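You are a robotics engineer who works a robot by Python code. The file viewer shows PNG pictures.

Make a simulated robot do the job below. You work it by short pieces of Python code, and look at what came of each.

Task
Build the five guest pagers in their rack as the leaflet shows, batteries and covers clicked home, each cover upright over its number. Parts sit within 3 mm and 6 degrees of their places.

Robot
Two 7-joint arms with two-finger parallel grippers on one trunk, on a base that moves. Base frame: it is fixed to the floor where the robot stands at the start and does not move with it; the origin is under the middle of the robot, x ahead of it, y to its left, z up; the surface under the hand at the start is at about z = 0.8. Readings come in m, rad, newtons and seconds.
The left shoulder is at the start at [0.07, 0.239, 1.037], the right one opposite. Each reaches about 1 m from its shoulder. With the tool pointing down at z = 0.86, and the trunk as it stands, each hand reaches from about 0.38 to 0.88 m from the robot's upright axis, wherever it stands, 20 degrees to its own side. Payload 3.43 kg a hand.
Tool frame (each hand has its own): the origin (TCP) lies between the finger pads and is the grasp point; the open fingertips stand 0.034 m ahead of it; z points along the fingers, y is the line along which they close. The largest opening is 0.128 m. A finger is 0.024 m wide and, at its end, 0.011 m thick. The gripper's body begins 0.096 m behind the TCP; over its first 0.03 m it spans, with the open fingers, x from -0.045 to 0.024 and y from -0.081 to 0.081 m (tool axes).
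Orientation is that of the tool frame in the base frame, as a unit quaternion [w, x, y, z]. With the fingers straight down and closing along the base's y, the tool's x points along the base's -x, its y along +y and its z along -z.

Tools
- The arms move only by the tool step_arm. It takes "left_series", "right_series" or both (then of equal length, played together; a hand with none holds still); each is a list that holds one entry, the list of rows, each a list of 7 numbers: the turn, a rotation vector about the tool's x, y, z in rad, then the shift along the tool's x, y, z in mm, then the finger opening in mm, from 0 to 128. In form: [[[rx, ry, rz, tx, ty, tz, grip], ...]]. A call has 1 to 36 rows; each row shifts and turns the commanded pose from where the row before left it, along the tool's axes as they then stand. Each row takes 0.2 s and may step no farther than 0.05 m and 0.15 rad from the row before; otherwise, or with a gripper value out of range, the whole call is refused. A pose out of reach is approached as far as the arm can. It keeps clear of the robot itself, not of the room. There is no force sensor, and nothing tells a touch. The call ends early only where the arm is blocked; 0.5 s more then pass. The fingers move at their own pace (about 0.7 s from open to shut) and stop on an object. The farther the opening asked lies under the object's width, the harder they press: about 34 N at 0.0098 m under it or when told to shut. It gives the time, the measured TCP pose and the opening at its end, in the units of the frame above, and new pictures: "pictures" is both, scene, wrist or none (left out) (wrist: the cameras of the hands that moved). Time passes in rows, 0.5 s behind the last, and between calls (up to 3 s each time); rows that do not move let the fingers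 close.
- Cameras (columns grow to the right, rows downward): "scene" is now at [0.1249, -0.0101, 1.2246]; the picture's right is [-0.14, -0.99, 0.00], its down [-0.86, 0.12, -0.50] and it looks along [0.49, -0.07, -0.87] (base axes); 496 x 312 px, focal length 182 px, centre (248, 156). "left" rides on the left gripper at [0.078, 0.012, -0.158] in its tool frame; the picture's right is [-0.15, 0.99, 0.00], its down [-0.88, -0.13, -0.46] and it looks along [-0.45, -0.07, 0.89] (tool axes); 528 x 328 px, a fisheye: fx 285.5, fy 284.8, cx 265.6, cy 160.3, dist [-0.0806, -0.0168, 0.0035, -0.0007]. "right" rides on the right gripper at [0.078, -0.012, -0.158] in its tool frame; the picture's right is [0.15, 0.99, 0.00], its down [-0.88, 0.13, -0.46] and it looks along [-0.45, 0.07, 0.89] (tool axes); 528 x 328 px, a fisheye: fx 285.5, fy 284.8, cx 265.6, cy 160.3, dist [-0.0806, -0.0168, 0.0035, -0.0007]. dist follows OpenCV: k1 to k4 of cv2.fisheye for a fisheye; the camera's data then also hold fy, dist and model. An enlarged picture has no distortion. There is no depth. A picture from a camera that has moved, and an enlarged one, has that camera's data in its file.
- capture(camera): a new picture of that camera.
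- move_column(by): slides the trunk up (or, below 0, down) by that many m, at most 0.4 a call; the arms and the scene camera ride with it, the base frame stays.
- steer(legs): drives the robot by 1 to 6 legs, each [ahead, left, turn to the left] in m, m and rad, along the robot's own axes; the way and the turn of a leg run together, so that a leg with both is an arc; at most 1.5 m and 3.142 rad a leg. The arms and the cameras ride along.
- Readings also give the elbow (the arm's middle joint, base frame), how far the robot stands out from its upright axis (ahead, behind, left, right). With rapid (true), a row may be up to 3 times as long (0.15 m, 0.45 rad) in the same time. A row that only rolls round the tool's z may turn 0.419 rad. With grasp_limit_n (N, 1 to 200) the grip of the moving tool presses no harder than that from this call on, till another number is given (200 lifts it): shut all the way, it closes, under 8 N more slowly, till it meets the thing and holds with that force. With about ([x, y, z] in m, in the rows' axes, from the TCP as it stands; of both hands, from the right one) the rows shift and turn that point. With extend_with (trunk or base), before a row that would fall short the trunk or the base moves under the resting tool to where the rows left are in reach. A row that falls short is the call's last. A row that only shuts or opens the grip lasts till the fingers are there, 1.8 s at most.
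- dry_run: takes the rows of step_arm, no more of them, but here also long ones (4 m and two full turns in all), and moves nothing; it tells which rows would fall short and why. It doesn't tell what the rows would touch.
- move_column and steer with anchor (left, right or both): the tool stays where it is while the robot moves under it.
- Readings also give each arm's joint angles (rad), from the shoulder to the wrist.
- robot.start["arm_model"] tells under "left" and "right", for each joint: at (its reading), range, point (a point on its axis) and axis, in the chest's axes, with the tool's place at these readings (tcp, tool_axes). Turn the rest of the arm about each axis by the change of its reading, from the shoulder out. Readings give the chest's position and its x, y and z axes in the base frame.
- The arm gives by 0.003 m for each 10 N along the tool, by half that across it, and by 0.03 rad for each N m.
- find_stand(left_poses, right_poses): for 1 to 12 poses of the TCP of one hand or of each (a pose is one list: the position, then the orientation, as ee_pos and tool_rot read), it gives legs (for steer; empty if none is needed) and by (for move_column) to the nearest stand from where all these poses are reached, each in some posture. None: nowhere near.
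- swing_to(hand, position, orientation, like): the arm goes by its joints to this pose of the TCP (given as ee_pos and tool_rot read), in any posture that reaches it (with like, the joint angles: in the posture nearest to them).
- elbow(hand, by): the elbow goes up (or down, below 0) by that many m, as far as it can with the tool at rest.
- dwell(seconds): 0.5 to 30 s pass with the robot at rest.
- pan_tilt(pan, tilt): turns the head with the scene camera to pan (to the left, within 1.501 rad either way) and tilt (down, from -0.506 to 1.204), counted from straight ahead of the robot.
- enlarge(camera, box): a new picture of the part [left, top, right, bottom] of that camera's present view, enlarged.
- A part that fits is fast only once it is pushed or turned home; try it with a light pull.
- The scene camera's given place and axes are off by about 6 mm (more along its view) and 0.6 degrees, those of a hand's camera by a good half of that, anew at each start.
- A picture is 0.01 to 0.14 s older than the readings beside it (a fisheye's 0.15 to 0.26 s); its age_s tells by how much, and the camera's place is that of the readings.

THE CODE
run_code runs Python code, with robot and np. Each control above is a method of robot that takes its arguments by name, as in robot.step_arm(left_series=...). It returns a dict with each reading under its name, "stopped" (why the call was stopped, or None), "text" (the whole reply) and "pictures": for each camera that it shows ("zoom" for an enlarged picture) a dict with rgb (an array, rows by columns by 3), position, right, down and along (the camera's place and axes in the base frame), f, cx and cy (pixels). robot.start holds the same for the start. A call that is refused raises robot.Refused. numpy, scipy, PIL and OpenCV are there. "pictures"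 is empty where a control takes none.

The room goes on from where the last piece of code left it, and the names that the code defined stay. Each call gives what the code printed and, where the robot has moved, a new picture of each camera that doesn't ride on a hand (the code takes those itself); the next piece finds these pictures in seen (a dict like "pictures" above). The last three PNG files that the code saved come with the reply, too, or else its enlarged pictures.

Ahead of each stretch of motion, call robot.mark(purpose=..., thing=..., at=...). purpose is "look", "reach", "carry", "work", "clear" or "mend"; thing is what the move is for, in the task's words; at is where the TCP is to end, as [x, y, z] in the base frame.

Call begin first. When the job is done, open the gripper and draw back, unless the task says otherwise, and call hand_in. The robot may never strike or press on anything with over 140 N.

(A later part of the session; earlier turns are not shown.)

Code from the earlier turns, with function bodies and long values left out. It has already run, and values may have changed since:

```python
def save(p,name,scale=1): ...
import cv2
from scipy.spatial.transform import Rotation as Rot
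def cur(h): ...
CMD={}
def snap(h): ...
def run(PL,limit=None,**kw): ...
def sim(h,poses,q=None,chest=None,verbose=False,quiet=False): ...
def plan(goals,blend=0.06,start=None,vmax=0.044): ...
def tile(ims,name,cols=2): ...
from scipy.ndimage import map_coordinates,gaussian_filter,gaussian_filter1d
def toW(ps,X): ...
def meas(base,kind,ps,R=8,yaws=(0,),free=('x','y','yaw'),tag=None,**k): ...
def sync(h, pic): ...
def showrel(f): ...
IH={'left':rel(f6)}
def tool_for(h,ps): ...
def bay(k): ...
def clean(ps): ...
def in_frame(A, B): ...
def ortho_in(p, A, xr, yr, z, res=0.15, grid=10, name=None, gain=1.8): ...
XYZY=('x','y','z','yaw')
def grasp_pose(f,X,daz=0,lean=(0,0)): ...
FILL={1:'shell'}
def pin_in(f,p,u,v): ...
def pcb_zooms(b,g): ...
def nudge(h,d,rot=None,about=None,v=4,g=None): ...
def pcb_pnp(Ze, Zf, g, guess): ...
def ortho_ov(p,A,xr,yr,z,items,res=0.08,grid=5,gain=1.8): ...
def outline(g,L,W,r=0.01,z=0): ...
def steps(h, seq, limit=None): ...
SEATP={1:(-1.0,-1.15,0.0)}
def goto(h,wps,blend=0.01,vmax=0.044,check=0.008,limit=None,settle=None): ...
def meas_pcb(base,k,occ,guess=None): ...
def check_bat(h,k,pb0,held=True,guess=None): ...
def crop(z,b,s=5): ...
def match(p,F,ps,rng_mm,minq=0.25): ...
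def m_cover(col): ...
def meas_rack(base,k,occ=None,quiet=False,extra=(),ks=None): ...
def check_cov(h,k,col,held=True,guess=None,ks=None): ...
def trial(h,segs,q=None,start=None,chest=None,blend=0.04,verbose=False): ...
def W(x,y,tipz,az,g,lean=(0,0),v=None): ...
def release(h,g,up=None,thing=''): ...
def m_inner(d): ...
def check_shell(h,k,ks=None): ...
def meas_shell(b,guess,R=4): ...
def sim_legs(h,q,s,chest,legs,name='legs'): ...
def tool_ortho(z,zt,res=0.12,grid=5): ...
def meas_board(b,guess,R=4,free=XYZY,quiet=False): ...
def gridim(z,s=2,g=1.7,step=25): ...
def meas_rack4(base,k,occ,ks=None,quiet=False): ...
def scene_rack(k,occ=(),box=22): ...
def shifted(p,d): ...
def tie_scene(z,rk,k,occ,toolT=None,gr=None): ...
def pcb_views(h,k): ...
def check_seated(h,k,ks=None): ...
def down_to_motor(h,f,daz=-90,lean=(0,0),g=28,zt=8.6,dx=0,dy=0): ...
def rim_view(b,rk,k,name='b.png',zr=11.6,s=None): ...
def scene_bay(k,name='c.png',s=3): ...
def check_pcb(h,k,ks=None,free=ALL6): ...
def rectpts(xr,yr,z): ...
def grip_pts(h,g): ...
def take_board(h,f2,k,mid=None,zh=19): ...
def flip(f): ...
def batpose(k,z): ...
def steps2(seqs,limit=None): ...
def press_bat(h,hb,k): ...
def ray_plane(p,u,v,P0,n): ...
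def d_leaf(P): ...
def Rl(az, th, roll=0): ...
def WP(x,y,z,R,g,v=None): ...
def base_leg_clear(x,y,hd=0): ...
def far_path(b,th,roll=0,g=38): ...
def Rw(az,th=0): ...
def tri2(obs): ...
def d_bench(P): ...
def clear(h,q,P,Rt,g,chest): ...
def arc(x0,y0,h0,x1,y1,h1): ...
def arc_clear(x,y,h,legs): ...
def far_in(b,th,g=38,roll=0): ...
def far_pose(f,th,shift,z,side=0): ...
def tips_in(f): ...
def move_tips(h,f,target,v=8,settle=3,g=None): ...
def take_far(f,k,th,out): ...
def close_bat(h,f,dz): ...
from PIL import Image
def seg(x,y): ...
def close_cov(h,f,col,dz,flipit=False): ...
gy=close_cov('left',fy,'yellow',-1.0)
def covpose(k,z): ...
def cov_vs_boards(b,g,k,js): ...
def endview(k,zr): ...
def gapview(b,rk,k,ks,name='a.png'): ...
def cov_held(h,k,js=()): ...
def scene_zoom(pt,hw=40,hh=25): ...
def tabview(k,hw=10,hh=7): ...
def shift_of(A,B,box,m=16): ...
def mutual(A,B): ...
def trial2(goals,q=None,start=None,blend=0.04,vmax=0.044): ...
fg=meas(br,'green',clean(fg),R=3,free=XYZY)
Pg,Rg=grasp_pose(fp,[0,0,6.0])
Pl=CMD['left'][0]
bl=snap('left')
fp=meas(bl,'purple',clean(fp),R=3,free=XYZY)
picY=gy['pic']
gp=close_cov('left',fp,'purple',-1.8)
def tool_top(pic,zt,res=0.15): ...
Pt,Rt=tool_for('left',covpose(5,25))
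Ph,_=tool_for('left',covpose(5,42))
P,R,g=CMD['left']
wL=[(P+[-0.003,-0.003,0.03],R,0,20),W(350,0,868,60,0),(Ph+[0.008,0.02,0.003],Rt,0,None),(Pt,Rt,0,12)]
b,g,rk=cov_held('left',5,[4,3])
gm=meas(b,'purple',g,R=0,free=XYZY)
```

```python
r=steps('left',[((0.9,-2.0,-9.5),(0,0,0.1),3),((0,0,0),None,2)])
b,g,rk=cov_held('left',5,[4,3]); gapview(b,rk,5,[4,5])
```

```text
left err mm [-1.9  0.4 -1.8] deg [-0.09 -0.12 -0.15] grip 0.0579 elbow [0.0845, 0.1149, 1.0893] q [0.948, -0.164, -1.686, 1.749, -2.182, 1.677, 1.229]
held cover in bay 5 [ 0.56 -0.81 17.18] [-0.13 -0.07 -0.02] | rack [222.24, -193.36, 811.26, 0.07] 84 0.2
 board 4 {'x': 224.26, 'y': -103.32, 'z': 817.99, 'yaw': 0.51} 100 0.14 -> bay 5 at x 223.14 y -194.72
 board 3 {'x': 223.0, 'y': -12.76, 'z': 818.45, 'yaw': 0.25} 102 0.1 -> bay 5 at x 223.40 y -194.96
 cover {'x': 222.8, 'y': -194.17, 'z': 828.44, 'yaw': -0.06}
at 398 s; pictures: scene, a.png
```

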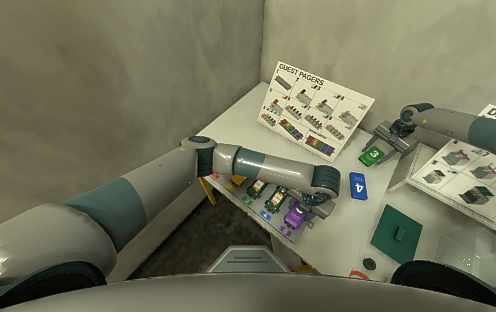

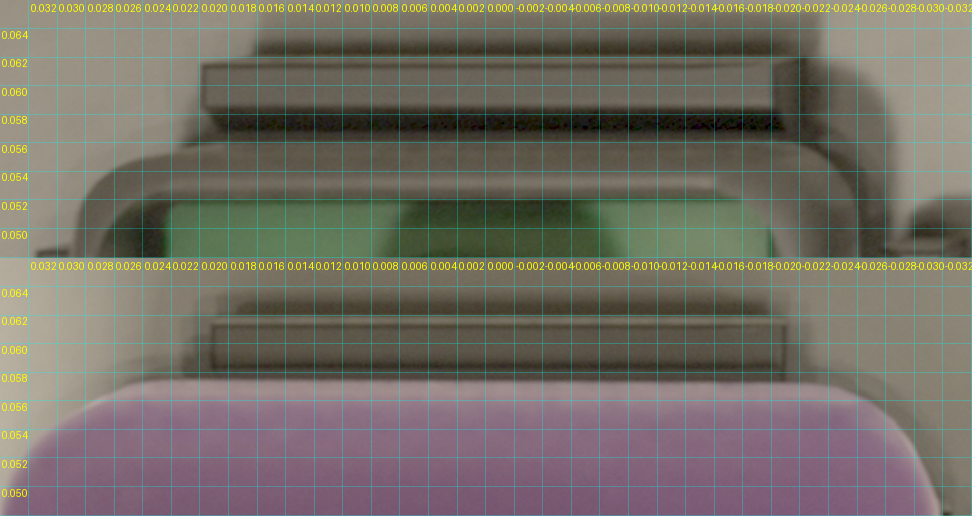

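```python
r=steps('left',[((0.75,0.5,-1.5),None,1),((0,0,-7.0),None,4),((0,0,0),None,2)])
b,g,rk=cov_held('left',5,[4,3]); gapview(b,rk,5,[4,5])
```

```text
left err mm [-0.4 -0.2  3. ] deg [ 0.6  -0.01 -0.15] grip 0.0579 elbow [0.0794, 0.1083, 1.0899] q [0.946, -0.171, -1.693, 1.73, -2.185, 1.676, 1.223]
held cover in bay 5 [-0.78  0.48  8.99] [-0.35 -0.03  0.59] | rack [224.72, -195.01, 816.11, 0.3] 109 0.17
 board 4 {'x': 223.99, 'y': -103.04, 'z': 819.95, 'yaw': 0.55} 105 0.13 -> bay 5 at x 222.87 y -194.44
 board 3 {'x': 222.69, 'y': -12.1, 'z': 820.31, 'yaw': 0.29} 103 0.11 -> bay 5 at x 223.09 y -194.30
 cover {'x': 223.94, 'y': -194.54, 'z': 825.09, 'yaw': -0.05}
at 400 s; pictures: scene, a.png
```

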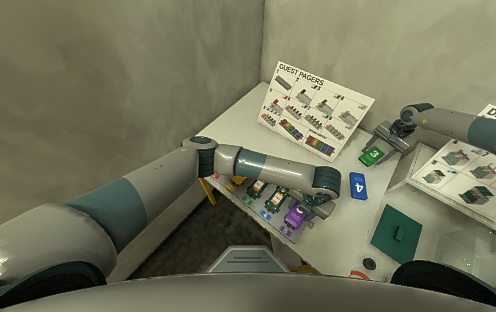

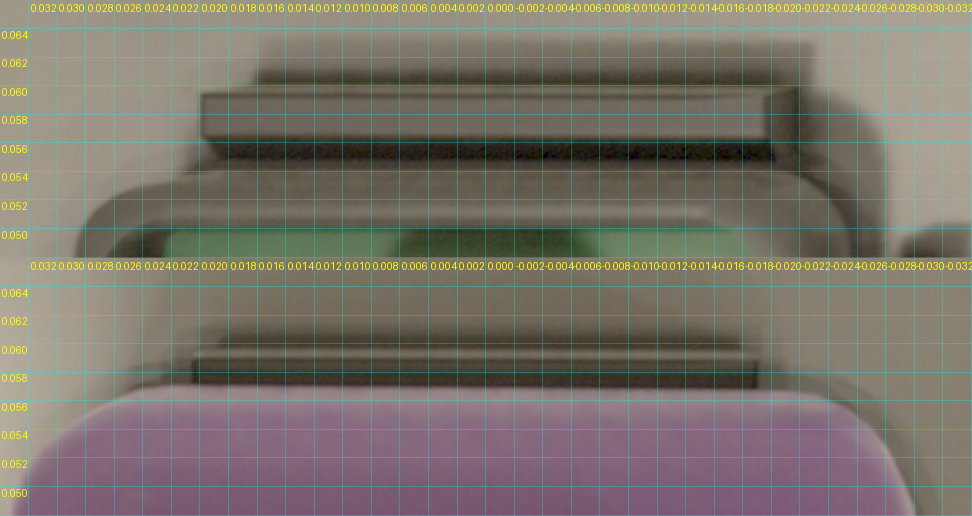

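```python
robot.mark(purpose='mend',thing='purple cover, caught on the rim',at=[float(v) for v in cur('left')[0]+[0,0.001,0.002]])
r=steps('left',[((0,0,5.5),None,2),((-0.4,0.9,1.0),None,1),((0,0,0),None,2)])
b,g,rk=cov_held('left',5,[4,3]); gapview(b,rk,5,[4,5])
zs=scene_zoom(toW(bay(5),[[-20,0,5]]),22,14); Image.fromarray((255*(zs['rgb']/255.)**0.7).astype(np.uint8)).resize((992,624),Image.BICUBIC).save('b.png')
```

```text
left err mm [-1.4 -0.2 -4. ] deg [ 0.02 -0.01 -0.15] grip 0.0579 elbow [0.0792, 0.1122, 1.0857] q [0.946, -0.162, -1.688, 1.74, -2.185, 1.669, 1.223]
held cover in bay 5 [-0.15  1.91  9.31] [-0.21 -0.08  0.03] | rack [223.47, -195.14, 815.65, 0.16] 103 0.14
 board 4 {'x': 223.13, 'y': -103.03, 'z': 819.41, 'yaw': 0.44} 89 0.1 -> bay 5 at x 222.01 y -194.43
 board 3 {'x': 221.95, 'y': -12.29, 'z': 819.81, 'yaw': 0.18} 103 0.1 -> bay 5 at x 222.35 y -194.49
 cover {'x': 223.31, 'y': -193.23, 'z': 824.96, 'yaw': -0.05}
at 401 s; pictures: scene, a.png, b.png
```

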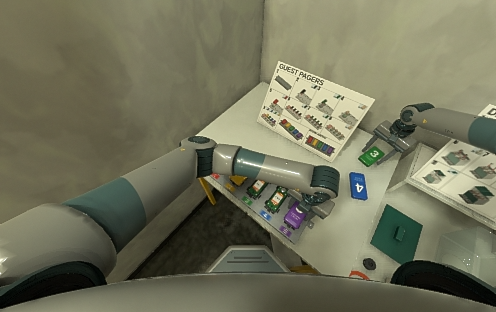

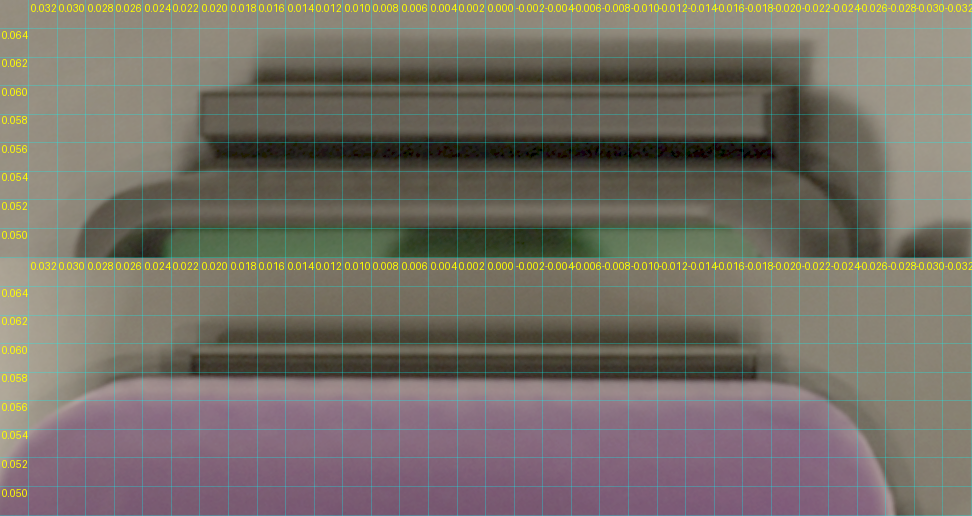

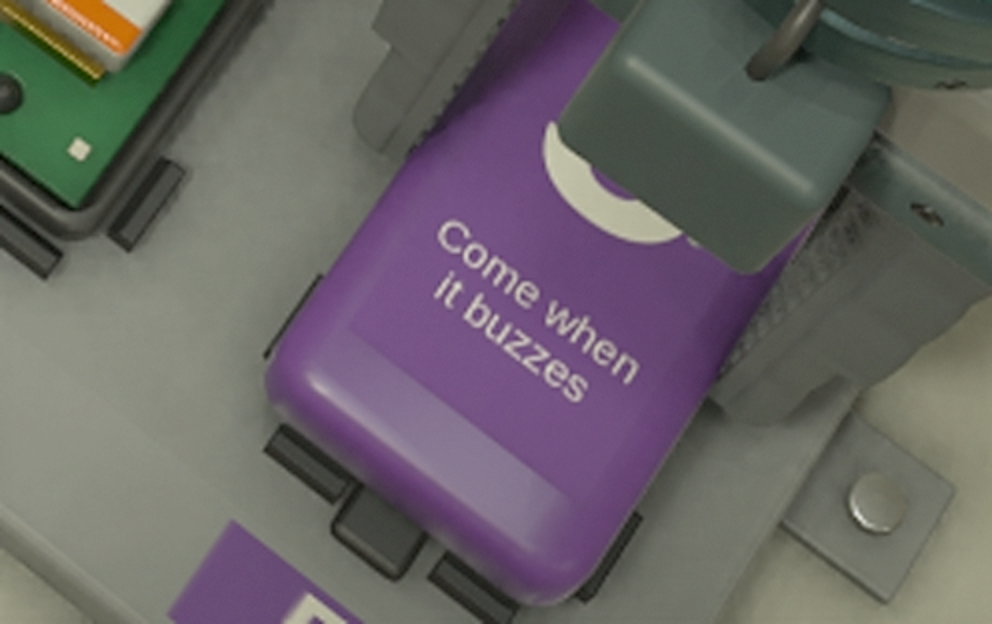

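```python
robot.mark(purpose='carry',thing='purple cover onto pager 5',at=[float(v) for v in cur('left')[0]-[0,0,0.003]])
r=steps('left',[((-0.6,0.2,-1.5),None,1),((0,0,-5.0),None,3),((0,0,0),None,2)])
b,g,rk=cov_held('left',5,[4,3]); gapview(b,rk,5,[4,5])
zs=scene_zoom(toW(bay(5),[[-20,0,5]]),22,14); Image.fromarray((255*(zs['rgb']/255.)**0.7).astype(np.uint8)).resize((992,624),Image.BICUBIC).save('b.png')
```

```text
left err mm [-1.2 -1.   0.9] deg [-0.09 -0.01 -0.15] grip 0.0579 elbow [0.0773, 0.1124, 1.0836] q [0.941, -0.161, -1.693, 1.737, -2.189, 1.663, 1.22]
held cover in bay 5 [-1.16  1.69  6.18] [-0.21 -0.03 -0.07] | rack [224.31, -195.57, 816.29, 0.18] 99 0.14
 board 4 {'x': 224.08, 'y': -103.76, 'z': 820.51, 'yaw': 0.53} 102 0.13 -> bay 5 at x 222.96 y -195.16
 board 3 {'x': 222.83, 'y': -12.95, 'z': 820.83, 'yaw': 0.25} 104 0.1 -> bay 5 at x 223.23 y -195.15
 cover {'x': 223.15, 'y': -193.89, 'z': 822.46, 'yaw': -0.03}
at 402 s; pictures: scene, a.png, b.png
```

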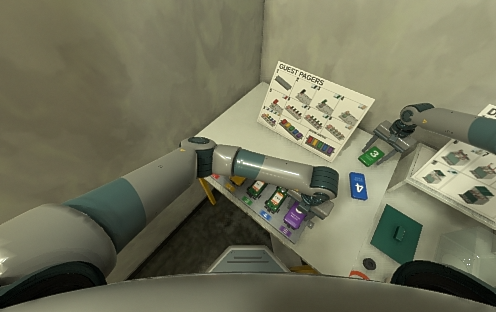

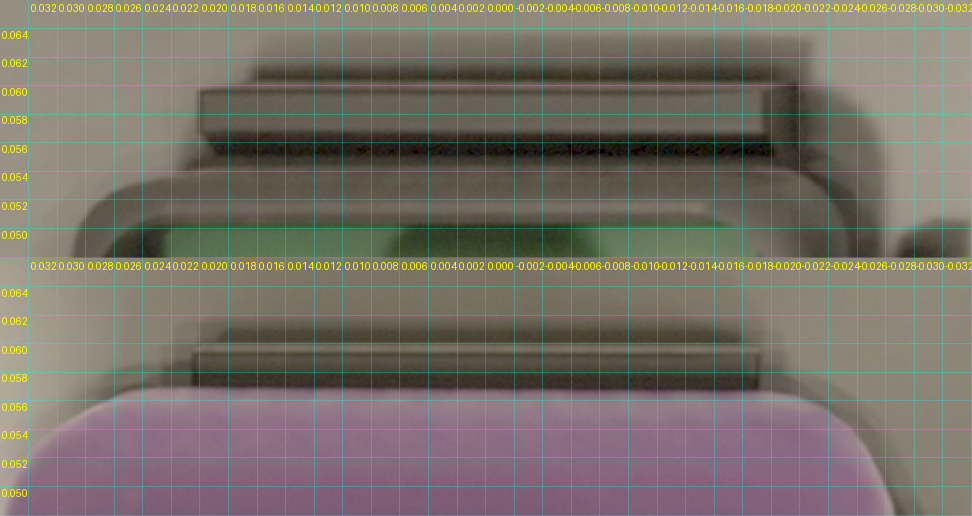

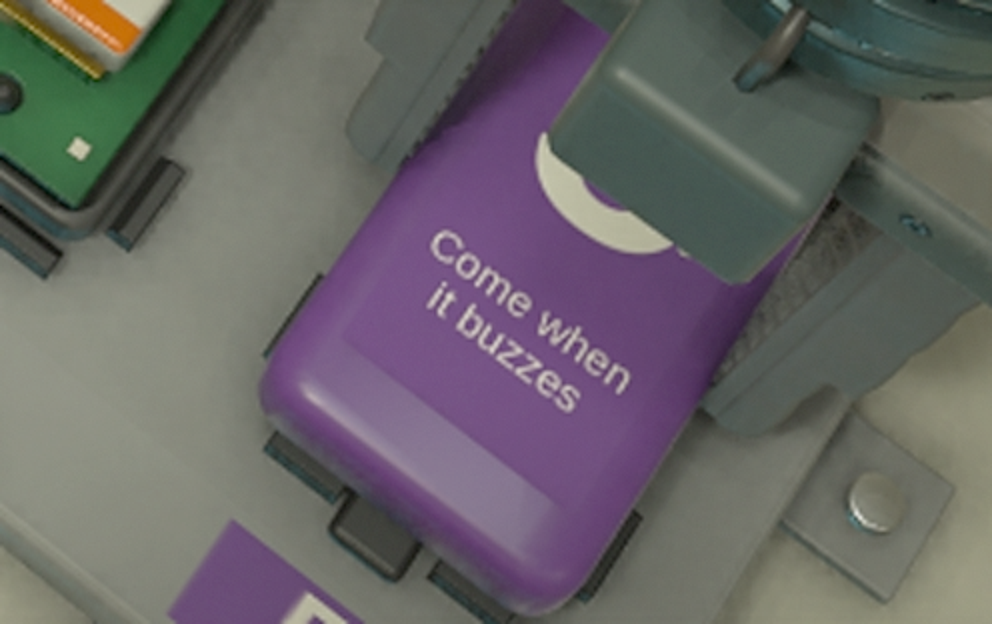

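```python
robot.mark(purpose='work',thing='press purple cover home',at=[float(v) for v in cur('left')[0]-[0,0,0.001]])
r=steps('left',[((0,0,-10.0),None,5),((0,0,0),None,2)])
b,g,rk=cov_held('left',5,[4,3])
gm=meas(b,'purple',g,R=0,free=XYZY); showrel(gm); gm['img'].save('b.png')
I0=tabview(5); I0.save('a.png')
```

```text
left err mm [-1.1 -1.1 10.6] deg [-0.09 -0.01 -0.26] grip 0.0579 elbow [0.0773, 0.1124, 1.0836] q [0.941, -0.162, -1.693, 1.728, -2.187, 1.66, 1.213]
held cover in bay 5 [-0.74  1.24  6.48] [-0.16 -0.04 -0.08] | rack [223.98, -195.22, 815.67, 0.03] 93 0.15
 board 4 {'x': 224.12, 'y': -103.61, 'z': 820.23, 'yaw': 0.5} 105 0.14 -> bay 5 at x 223.00 y -195.01
 board 3 {'x': 222.89, 'y': -12.7, 'z': 820.54, 'yaw': 0.23} 106 0.11 -> bay 5 at x 223.29 y -194.90
 cover {'x': 223.24, 'y': -193.98, 'z': 822.15, 'yaw': -0.13}
purple {'x': 223.05, 'y': -194.14, 'z': 822.04, 'yaw': -0.27, 'pitch': -0.04, 'roll': -0.08, 'n': 68.0, 'rms': 0.11} of 83 {}
  in tool [ 0.61  0.26 39.31] ypr [-0.08 -0.12 -0.21]
at 404 s; pictures: scene, b.png, a.png
```

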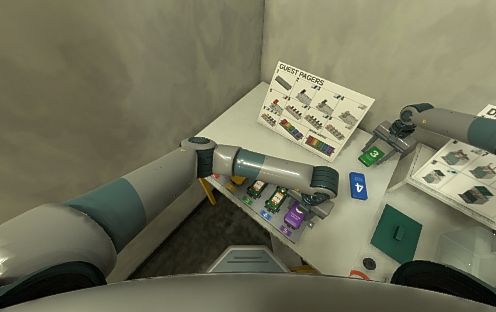

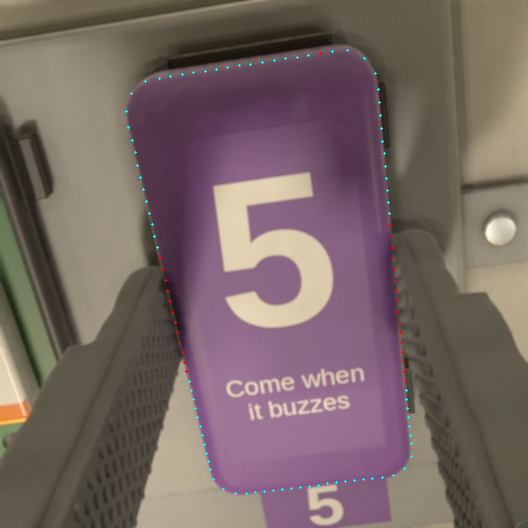

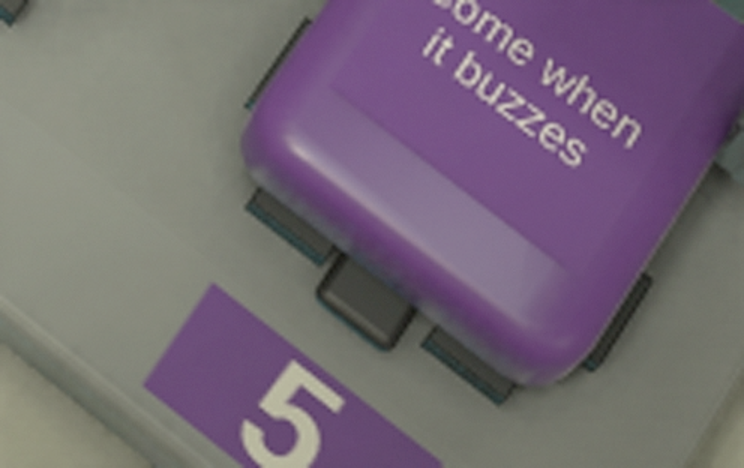

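```python
robot.mark(purpose='work',thing='light pull on the purple cover',at=[float(v) for v in cur('left')[0]+[0,0,0.003]])
r=steps('left',[((0,0,11.0),None,2),((-0.2,-1.0,5.0),None,2),((0,0,0),None,2)])
b,g,rk=cov_held('left',5,[4])
I1=tabview(5); tile([I0,I1],'a.png',1)
print('label',shift_of(I0,I1,(140,275,300,420),22),'text',shift_of(I0,I1,(420,40,640,170),22),'tab',shift_of(I0,I1,(330,285,400,345),22))
```

```text
left err mm [-0.2  0.4 -2.3] deg [ 0.02 -0.01 -0.15] grip 0.0579 elbow [0.0784, 0.1131, 1.0894] q [0.946, -0.162, -1.689, 1.742, -2.185, 1.669, 1.223]
held cover in bay 5 [-0.84  1.37  9.29] [-0.2  -0.09  0.05] | rack [224.38, -194.65, 816.3, 0.12] 99 0.15
 board 4 {'x': 224.29, 'y': -102.89, 'z': 820.61, 'yaw': 0.47} 104 0.14 -> bay 5 at x 223.17 y -194.29
 cover {'x': 223.53, 'y': -193.28, 'z': 825.59, 'yaw': -0.08}
label (array([-5,  8]), 1.0) text (array([3, 1]), 0.96) tab (array([2, 4]), 0.97)
at 405 s; pictures: scene, a.png
```

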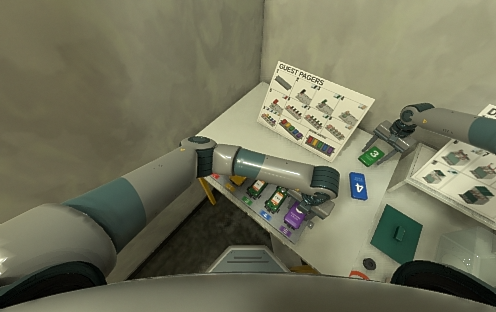

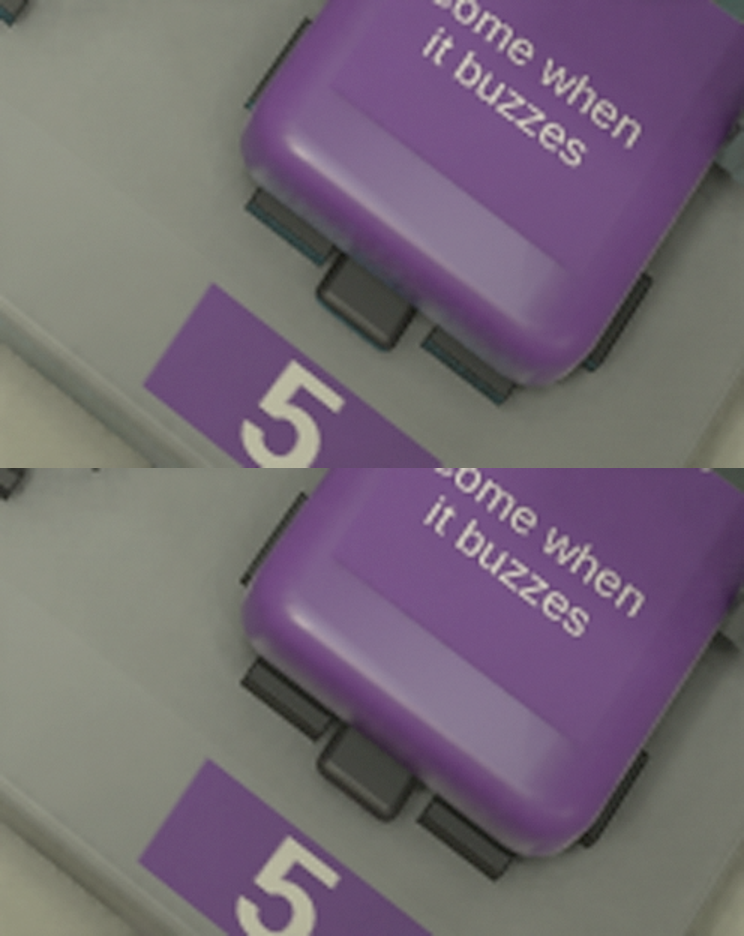

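```python
def subshift(A,B,box,m=22):
    a=np.asarray(A,np.float32); b_=np.asarray(B,np.float32); l,t,r_,bo=box
    res=cv2.matchTemplate(b_[t-m:bo+m,l-m:r_+m],a[t:bo,l:r_],cv2.TM_CCOEFF_NORMED); _,v,_,(x,y)=cv2.minMaxLoc(res)
    fx=.5*(res[y,x-1]-res[y,x+1])/(res[y,x-1]-2*res[y,x]+res[y,x+1]); fy_=.5*(res[y-1,x]-res[y+1,x])/(res[y-1,x]-2*res[y,x]+res[y+1,x])
    return np.array([x+fx-m,y+fy_-m]).round(1),round(v,2)
for n,bx in dict(label=(140,275,300,420),guide=(470,380,520,410),text=(420,40,640,170),tabL=(312,275,345,310),tabR=(370,325,405,355),corner=(520,360,570,392)).items(): print(n,subshift(I0,I1,bx))
tile([I0.crop((280,210,450,370)).resize((680,640),Image.BICUBIC),I1.crop((275,218,445,378)).resize((680,640),Image.BICUBIC)],'a.png',2)
```

```text
label (array([-4.7,  7.9], dtype=float32), 1.0)
guide (array([-4.7,  7.9], dtype=float32), 0.95)
text (array([2.6, 0.9], dtype=float32), 0.95)
tabL (array([0.4, 3. ], dtype=float32), 0.96)
tabR (array([1.4, 3.3], dtype=float32), 0.96)
corner (array([1.2, 3.8], dtype=float32), 0.94)
at 405 s; pictures: a.png
```

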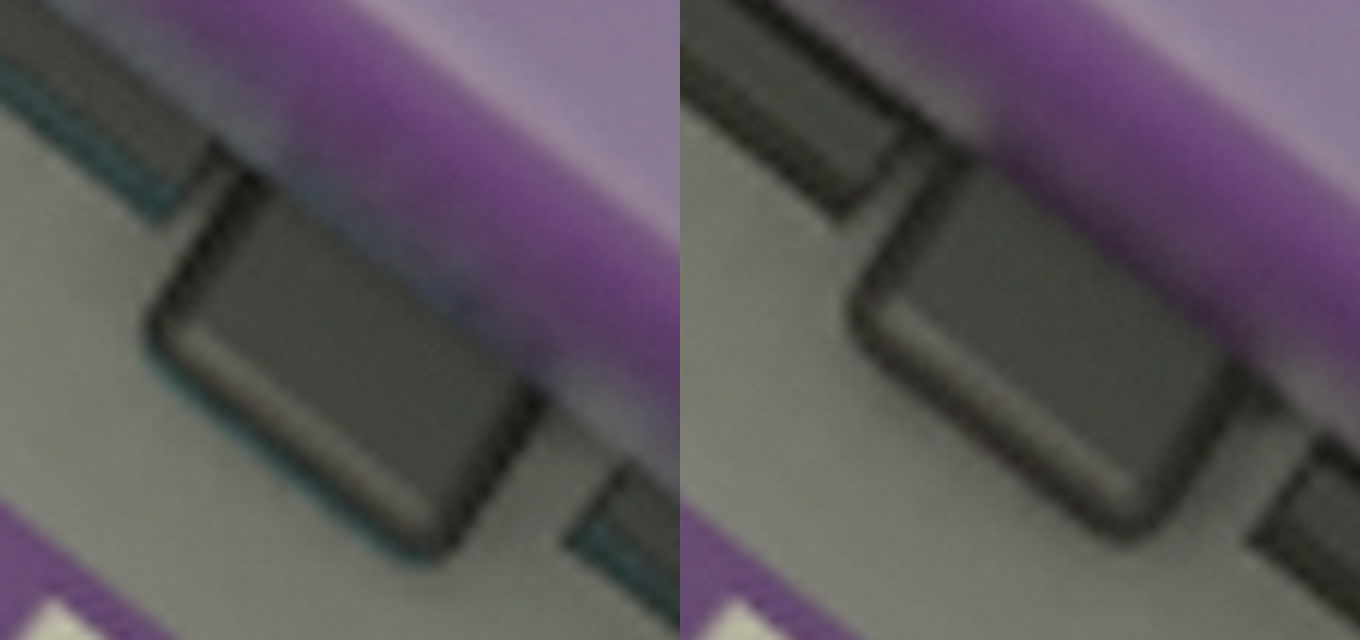

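```python
robot.mark(purpose='carry',thing='pager 5 back on its seat',at=[float(v) for v in cur('left')[0]-[0,0,0.003]])
r=steps('left',[((0.2,-0.6,-6.0),None,2),((0,0,0),None,1)])
release('left',72,thing='purple cover'); FILL[5]='cover'
robot.mark(purpose='reach',thing='green cover',at=[float(v) for v in cur('right')[0]])
gg=close_cov('right',fg,'green',-0.8)
Pt,Rt=tool_for('right',covpose(3,25)); Ph,_=tool_for('right',covpose(3,42))
P,R,g=CMD['right']
wR=[(P+[-0.003,0,0.035],R,0,20),W(600,-315,868,165,0),W(470,-265,870,170,0),(Ph+[0.02,-0.02,0.003],Rt,0,None),(Pt,Rt,0,12)]
P,R,g=CMD['left']
wL=[(P+[0,0,0.04],R,72,20),W(250,-100,910,0,72),W(360,230,930,0,72)]
PL=plan({'left':wL},0.04); PR=plan({'right':wR},0.03,vmax=0.04); print(len(PL['left']),len(PR['right']))
n=len(PR['right']); PL['left']+=[PL['left'][-1]]*(n-len(PL['left'])); PL['right']=PR['right']
o={h:sim(h,PL[h]) for h in PL}; print(mutual(o['left'][1],o['right'][1]))
```

```text
left err mm [-0.4  0.9  1.4] deg [ 0.02 -0.01 -0.15] grip 0.0579 elbow [0.0779, 0.1136, 1.0876] q [0.941, -0.164, -1.693, 1.731, -2.189, 1.662, 1.218]
left grip 0.0717
right err mm [-0.7  0.4  1.1] deg [ 0.17  0.32 -0.29] grip 0.0577 elbow [0.4509, -0.5347, 1.239] q [1.168, 1.068, -1.679, 1.246, -1.613, 1.07, -1.943]
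green {'x': 668.45, 'y': -325.68, 'z': 798.47, 'yaw': -18.03, 'n': 73.0, 'rms': 0.09} of 88 {}
  in tool [-1.2  -0.16 40.83] ypr [180.    -0.3   -0.09]
15 20
left 20 rows; min {'back': 368, 'left': 67, 'leafA': 259, 'leafG': 177, 'table': 182, 'bench': 355} err 0.0000 limit 0.23 end q [ 1.32  0.25 -1.49  1.22 -1.81  1.5   0.29] sw 82 elbow [0.028 0.294 1.232]
right 20 rows; min {'back': 99, 'left': 397, 'leafA': 83, 'leafG': 45, 'table': 168, 'bench': 60} err 0.0000 limit 0.36 end q [ 1.17  0.42 -1.73  2.03 -2.05  1.46 -0.78] sw 85 elbow [ 0.438 -0.269  1.17 ]
144
at 408 s; pictures: scene, b.png
```

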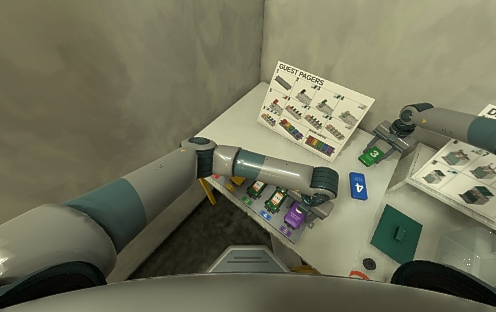

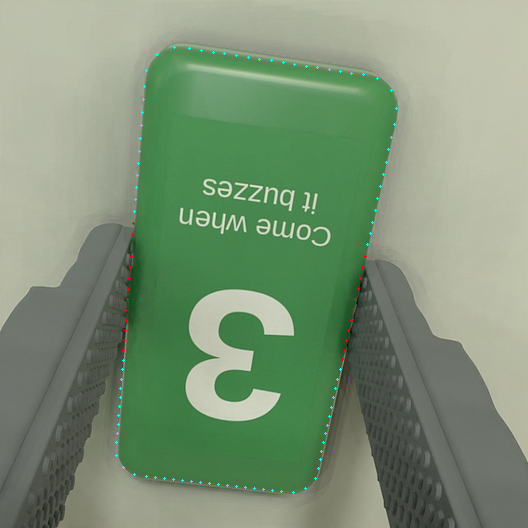

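```python
def text_box(pic,zt,sgn):
    P,R=pic['T']; Rm=(R*Rot.from_euler('x',180,degrees=True)); y,p_,r_=Rm.as_euler('ZYX',degrees=True)
    A=dict(x=P[0]*1000,y=P[1]*1000,z=P[2]*1000,yaw=y,pitch=p_,roll=r_)
    xr=(-36,-12) if sgn>0 else (12,36)
    I=np.asarray(ortho_in(pic,A,xr,(-22,22),-zt,0.05,0,None,1.0),np.float32)
    w=I.min(2)/(I.max(2)+5); w=(w-np.median(w))/(np.percentile(w,97)-np.median(w)); m=gaussian_filter(w,1)>0.5
    c=np.where(m.sum(0)>6)[0]; r_=np.where(m.sum(1)>30)[0]
    return dict(w=round((c[-1]-c[0])*.05,2),yc=round(22-(c[-1]+c[0])/2*.05,2),x0=round(xr[1]-r_[0]*.05,2),x1=round(xr[1]-r_[-1]*.05,2)),m
for n,p_,s_ in (('yellow',picY,1),('purple',gp['pic'],1),('green',gg['pic'],-1)):
    try: print(n,text_box(p_,38.24-18.3,s_)[0])
    except Exception as e: print(n,e)
for park in [(360,230,930,0),(380,200,930,0),(400,210,930,-20),(330,170,950,0)]:
    wL=[(P+[0,0,0.04],R,72,20),W(255,-100,910,0,72),W(*park,72)]
    PL=plan({'left':wL},0.04); PL['left']+=[PL['left'][-1]]*(20-len(PL['left'])); PL['right']=PR['right']
    print(park); ol=sim('left',PL['left']); print(mutual(ol[1],o['right'][1]),mutual(ol[1][-1:],o['right'][1][-1:]))
```

```text
yellow {'w': np.float64(36.75), 'yc': np.float64(0.17), 'x0': np.float64(-18.7), 'x1': np.float64(-31.6)}
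purple {'w': np.float64(36.7), 'yc': np.float64(0.25), 'x0': np.float64(-17.2), 'x1': np.float64(-30.4)}
green {'w': np.float64(36.05), 'yc': np.float64(-0.08), 'x0': np.float64(30.75), 'x1': np.float64(18.25)}
(360, 230, 930, 0)
left 20 rows; min {'back': 368, 'left': 67, 'leafA': 259, 'leafG': 177, 'table': 182, 'bench': 355} err 0.0000 limit 0.23 end q [ 1.32  0.25 -1.49  1.22 -1.81  1.5   0.29] sw 82 elbow [0.028 0.294 1.232]
144 144
(380, 200, 930, 0)
left 20 rows; min {'back': 348, 'left': 86, 'leafA': 242, 'leafG': 159, 'table': 182, 'bench': 356} err 0.0000 limit 0.23 end q [ 1.32  0.18 -1.49  1.18 -1.81  1.5   0.32] sw 81 elbow [0.05  0.274 1.231]
134 137
(400, 210, 930, -20)
left 20 rows; min {'back': 332, 'left': 94, 'leafA': 224, 'leafG': 130, 'table': 182, 'bench': 355} err 0.0000 limit 0.23 end q [ 1.34  0.13 -1.52  1.05 -1.78  1.47 -0.1 ] sw 83 elbow [0.067 0.26  1.24 ]
144 151
(330, 170, 950, 0)
left 20 rows; min {'back': 398, 'left': 59, 'leafA': 296, 'leafG': 212, 'table': 182, 'bench': 356} err 0.0000 limit 0.23 end q [ 1.32  0.28 -1.49  1.47 -1.81  1.56  0.5 ] sw 81 elbow [0.018 0.303 1.233]
85 90
at 408 s; pictures: none, as the robot has not moved
```

```python
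IH['right']=(np.array([-1.3,-0.12,40.5])/1000,IH['right'][1])
wL=[(P+[0,0,0.04],R,72,20),W(255,-100,910,0,72),W(400,210,930,-20,72)]
PL=plan({'left':wL},0.04); PL['right']=list(PR['right']); PL['right']+=[PL['right'][-1]]*2; PL['left']+=[PL['left'][-1]]*(len(PL['right'])-len(PL['left']))
robot.mark(purpose='carry',thing='green cover onto pager 3 (left hand draws back)',at=[float(v) for v in Pt])
r=run(PL)
b,g,rk=cov_held('right',3,[4]); gapview(b,rk,3,[2,3,4])
gm=meas(b,'green',g,R=0,free=XYZY); showrel(gm); tile([gm['img'],rk['img']],'b.png'); save(b,'c.png',2)
```

```text
left err mm [ 0.3 -1.7 -0.8] deg [-0.02 -0.11  0.08] grip 0.0717 elbow [0.0626, 0.2593, 1.226] q [1.309, 0.127, -1.457, 1.073, -1.84, 1.511, -0.094]
right err mm [-0.1  0.9 -3.1] deg [ 0.14 -0.07 -0.22] grip 0.0577 elbow [0.436, -0.2716, 1.1691] q [1.162, 0.419, -1.738, 2.033, -2.063, 1.449, -0.778]
held cover in bay 3 [-0.44  2.12 21.9 ] [ 0.04 -0.12  0.15] | rack [223.86, -13.65, 815.34, -0.13] 376 0.07
 board 4 {'x': 224.79, 'y': -102.4, 'z': 820.59, 'yaw': 0.28} 123 0.13 -> bay 3 at x 223.67 y -13.80
 cover {'x': 223.42, 'y': -11.53, 'z': 837.24, 'yaw': -0.09}
green {'x': 223.08, 'y': -11.68, 'z': 837.0, 'yaw': -0.17, 'pitch': -0.12, 'roll': 0.15, 'n': 75.0, 'rms': 0.13} of 87 {}
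  in tool [-0.96 -0.26 40.74] ypr [179.91  -0.3   -0.09]
at 413 s; pictures: scene, a.png, b.png, c.png
```

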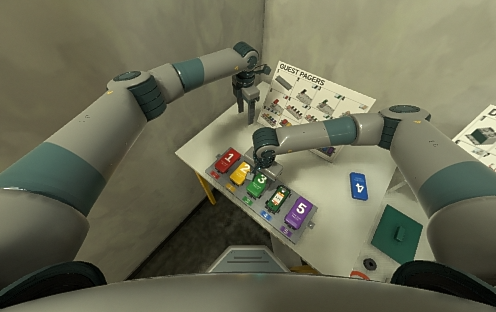

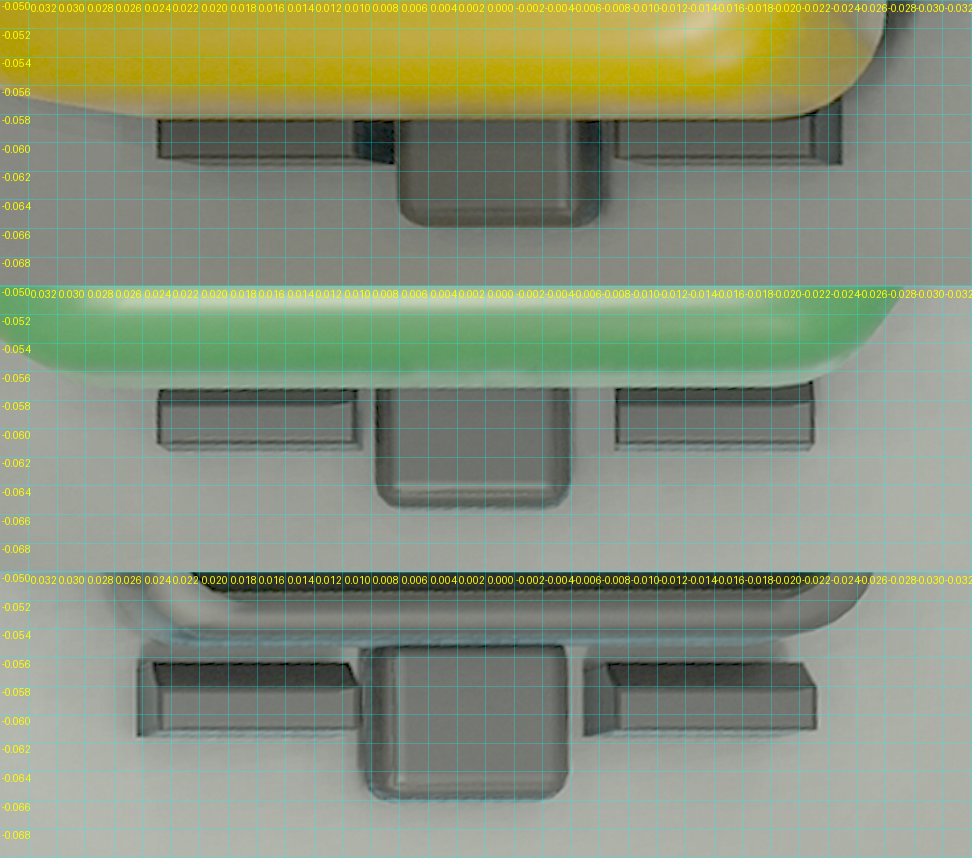

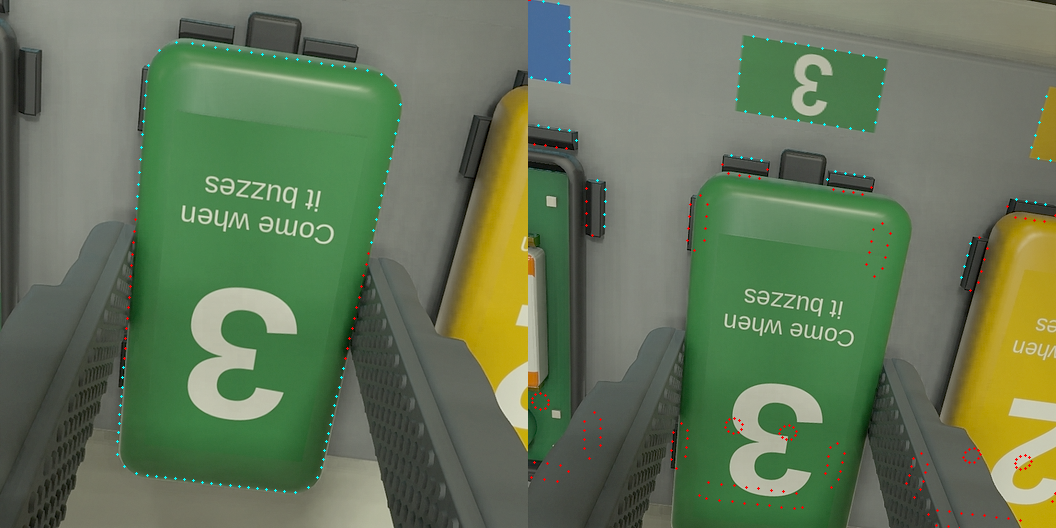

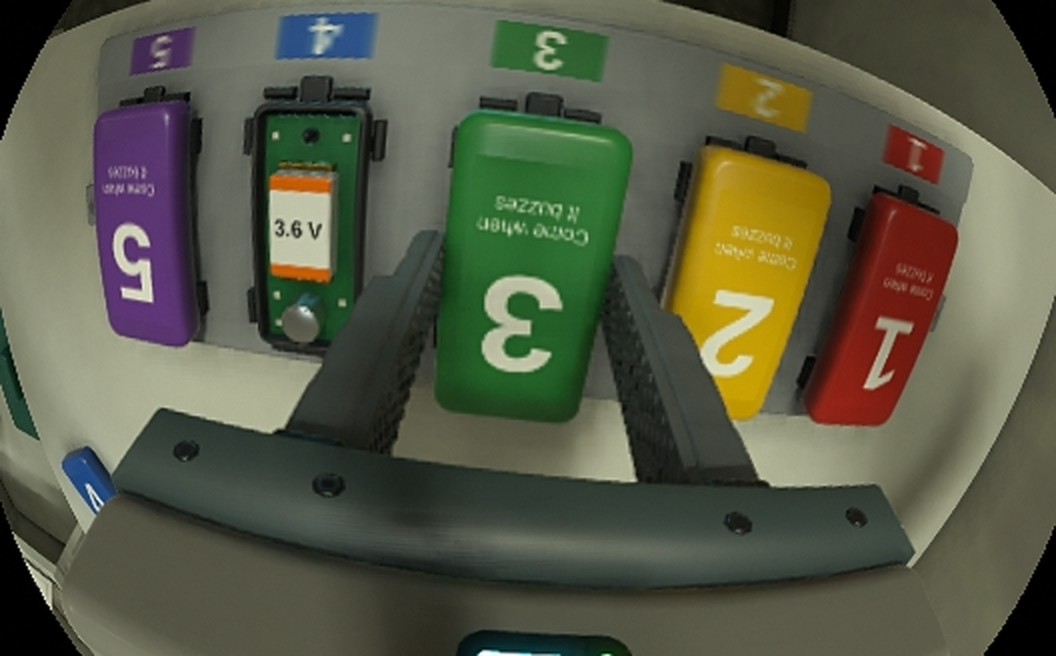

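```python
IH['right']=(np.array([-1.2,-0.2,40.6])/1000,IH['right'][1])
r=steps('right',[((0.6,-1.0,-8.0),None,3),((0,0,0),None,2)])
b,g,rk=cov_held('right',3); gapview(b,rk,3,[2,3])
```

```text
right err mm [-0.2  1.  -1.9] deg [ 0.14 -0.07 -0.22] grip 0.0577 elbow [0.435, -0.272, 1.1686] q [1.152, 0.419, -1.745, 2.023, -2.073, 1.44, -0.784]
held cover in bay 3 [-0.03  1.25 15.22] [ 0.04 -0.09  0.12] | rack [224.21, -14.03, 814.41, -0.11] 355 0.09
at 414 s; pictures: scene, a.png
```

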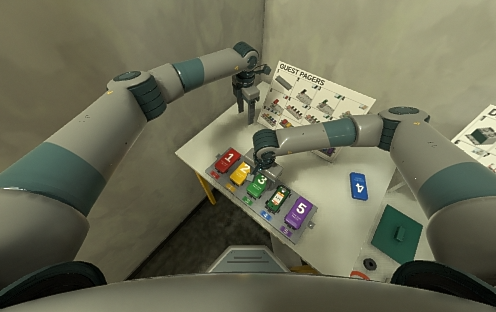

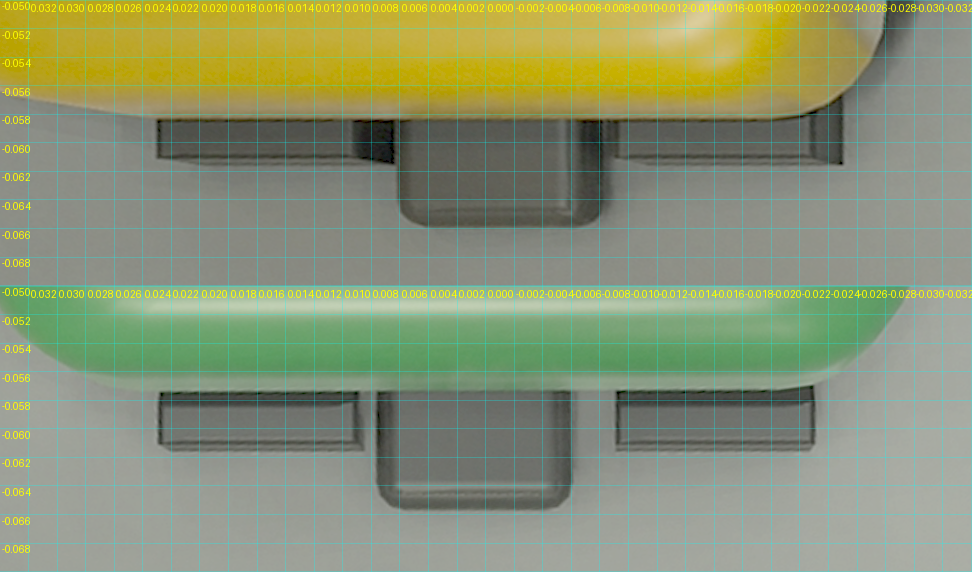

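```python
r=steps('right',[((0.0,-0.25,-2.5),None,1),((0,0,-6.8),None,3),((0,0,0),None,2)])
b,g,rk=cov_held('right',3); gapview(b,rk,3,[2,3])
gm=meas(b,'green',g,R=0,free=XYZY); showrel(gm)
```

```text
right err mm [ 0.4  0.8 -1.4] deg [ 0.25  0.05 -0.22] grip 0.0577 elbow [0.4292, -0.2748, 1.1619] q [1.141, 0.421, -1.751, 2.011, -2.086, 1.428, -0.792]
held cover in bay 3 [0.14 0.84 7.06] [0.07 0.03 0.17] | rack [224.26, -13.67, 814.45, -0.1] 357 0.09
green {'x': 224.27, 'y': -12.85, 'z': 821.27, 'yaw': -0.11, 'pitch': 0.03, 'roll': 0.17, 'n': 76.0, 'rms': 0.13} of 87 {}
  in tool [-1.07 -0.22 40.84] ypr [179.92  -0.3   -0.09]
at 415 s; pictures: scene, a.png
```

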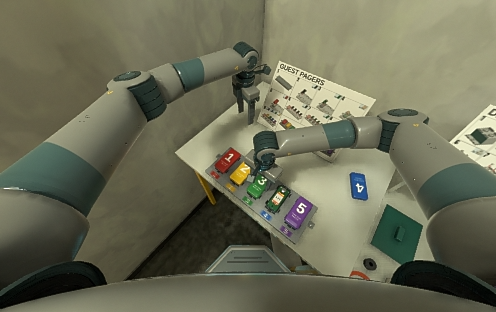

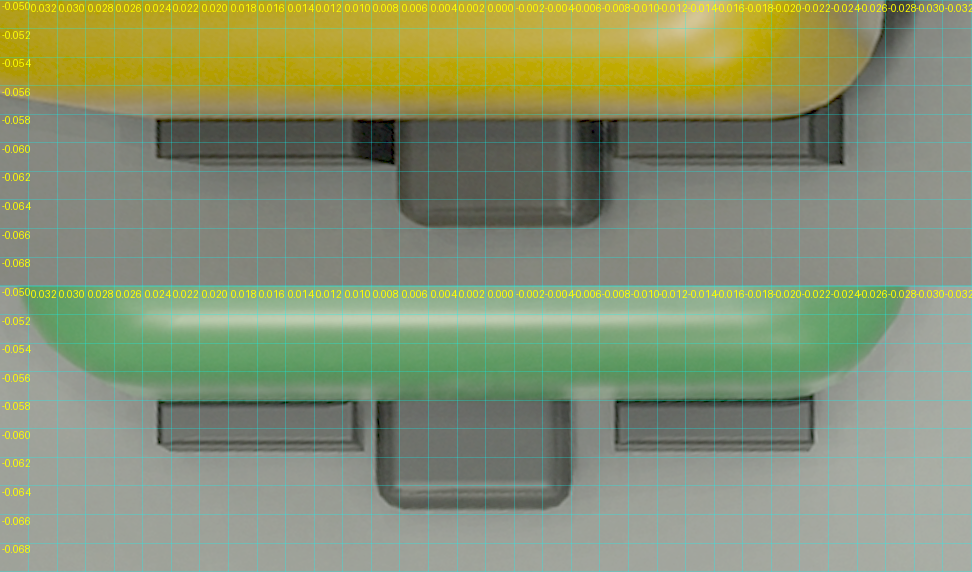

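```python
robot.mark(purpose='work',thing='press green cover home',at=[float(v) for v in cur('right')[0]-[0,0,0.001]])
r=steps('right',[((0,0,-11.5),None,5),((0,0,0),None,2)])
b,g,rk=cov_held('right',3); gapview(b,rk,3,[2,3])
gm=meas(b,'green',g,R=0,free=XYZY); showrel(gm); print(in_frame(rk,gm)); I0=tabview(3); I0.save('b.png')
```

```text
right err mm [0.3 0.8 9.9] deg [ 0.25 -0.07 -0.22] grip 0.0577 elbow [0.4292, -0.2748, 1.1619] q [1.14, 0.417, -1.751, 2.004, -2.087, 1.428, -0.798]
held cover in bay 3 [0.14 0.89 6.85] [ 0.08 -0.09  0.2 ] | rack [223.46, -14.55, 814.15, -0.14] 380 0.09
green {'x': 223.53, 'y': -13.66, 'z': 820.64, 'yaw': -0.18, 'pitch': -0.09, 'roll': 0.2, 'n': 76.0, 'rms': 0.12} of 87 {}
  in tool [-1.12 -0.2  40.96] ypr [179.88  -0.3   -0.09]
(array([0.0657, 0.886 , 6.4875]), array([-0.0353, -0.0917,  0.2003]))
at 417 s; pictures: scene, a.png, b.png
```

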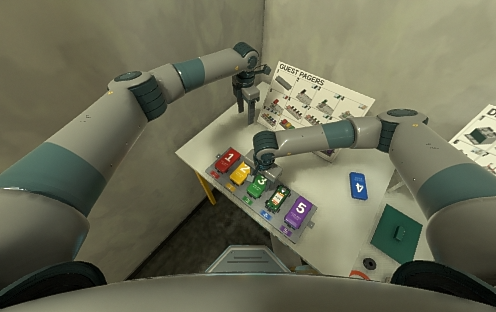

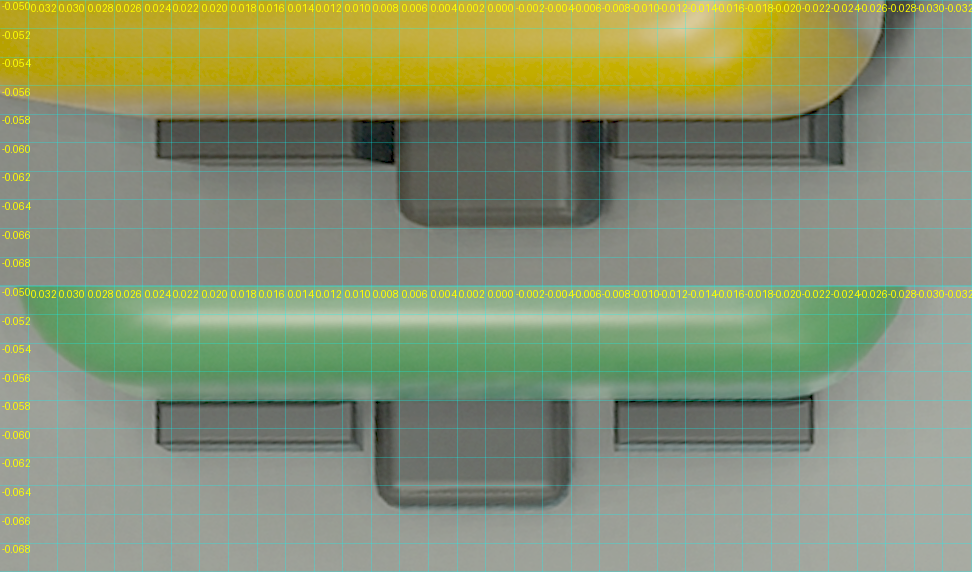

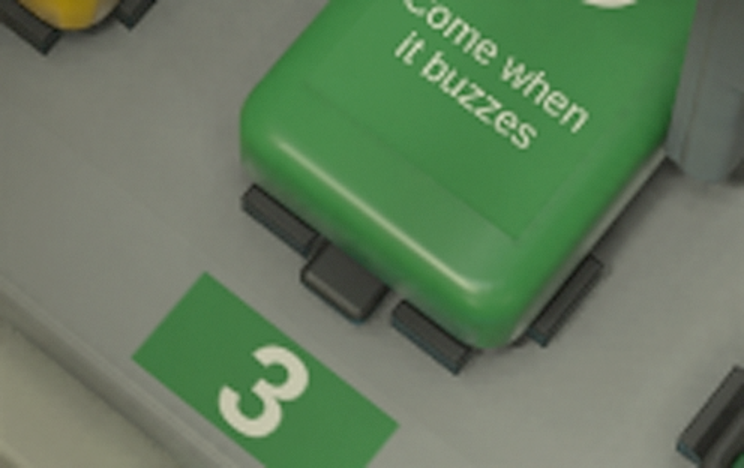

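```python
robot.mark(purpose='work',thing='light pull on the green cover',at=[float(v) for v in cur('right')[0]+[0,0,0.003]])
r=steps('right',[((0,0,12.0),None,2),((0,-1.3,3.8),None,2),((0,0,0),None,2)])
b,g,rk=cov_held('right',3); gapview(b,rk,3,[2,3],'b.png')
I1=tabview(3); tile([I0,I1],'a.png',1)
for n,bx in dict(label=(130,265,300,420),text=(400,30,590,150),tabL=(298,260,335,295),tabR=(345,295,385,325),corner=(460,320,510,352)).items(): print(n,subshift(I0,I1,bx))
```

```text
right err mm [-0.9  0.7 -2.5] deg [ 0.14 -0.07 -0.33] grip 0.0577 elbow [0.4355, -0.2725, 1.1651] q [1.143, 0.422, -1.749, 2.021, -2.084, 1.436, -0.785]
held cover in bay 3 [ 0.05 -1.01  8.87] [ 0.04 -0.05  0.14] | rack [223.27, -13.78, 815.48, -0.17] 378 0.08
label (array([1.8, 7.7], dtype=float32), 1.0)
text (array([9.2, 7.6], dtype=float32), 0.95)
tabL (array([7.9, 8.7], dtype=float32), 0.99)
tabR (array([ 9. , 10.4], dtype=float32), 0.8)
corner (array([3.6, 8.3], dtype=float32), 0.9)
at 418 s; pictures: scene, b.png, a.png
```

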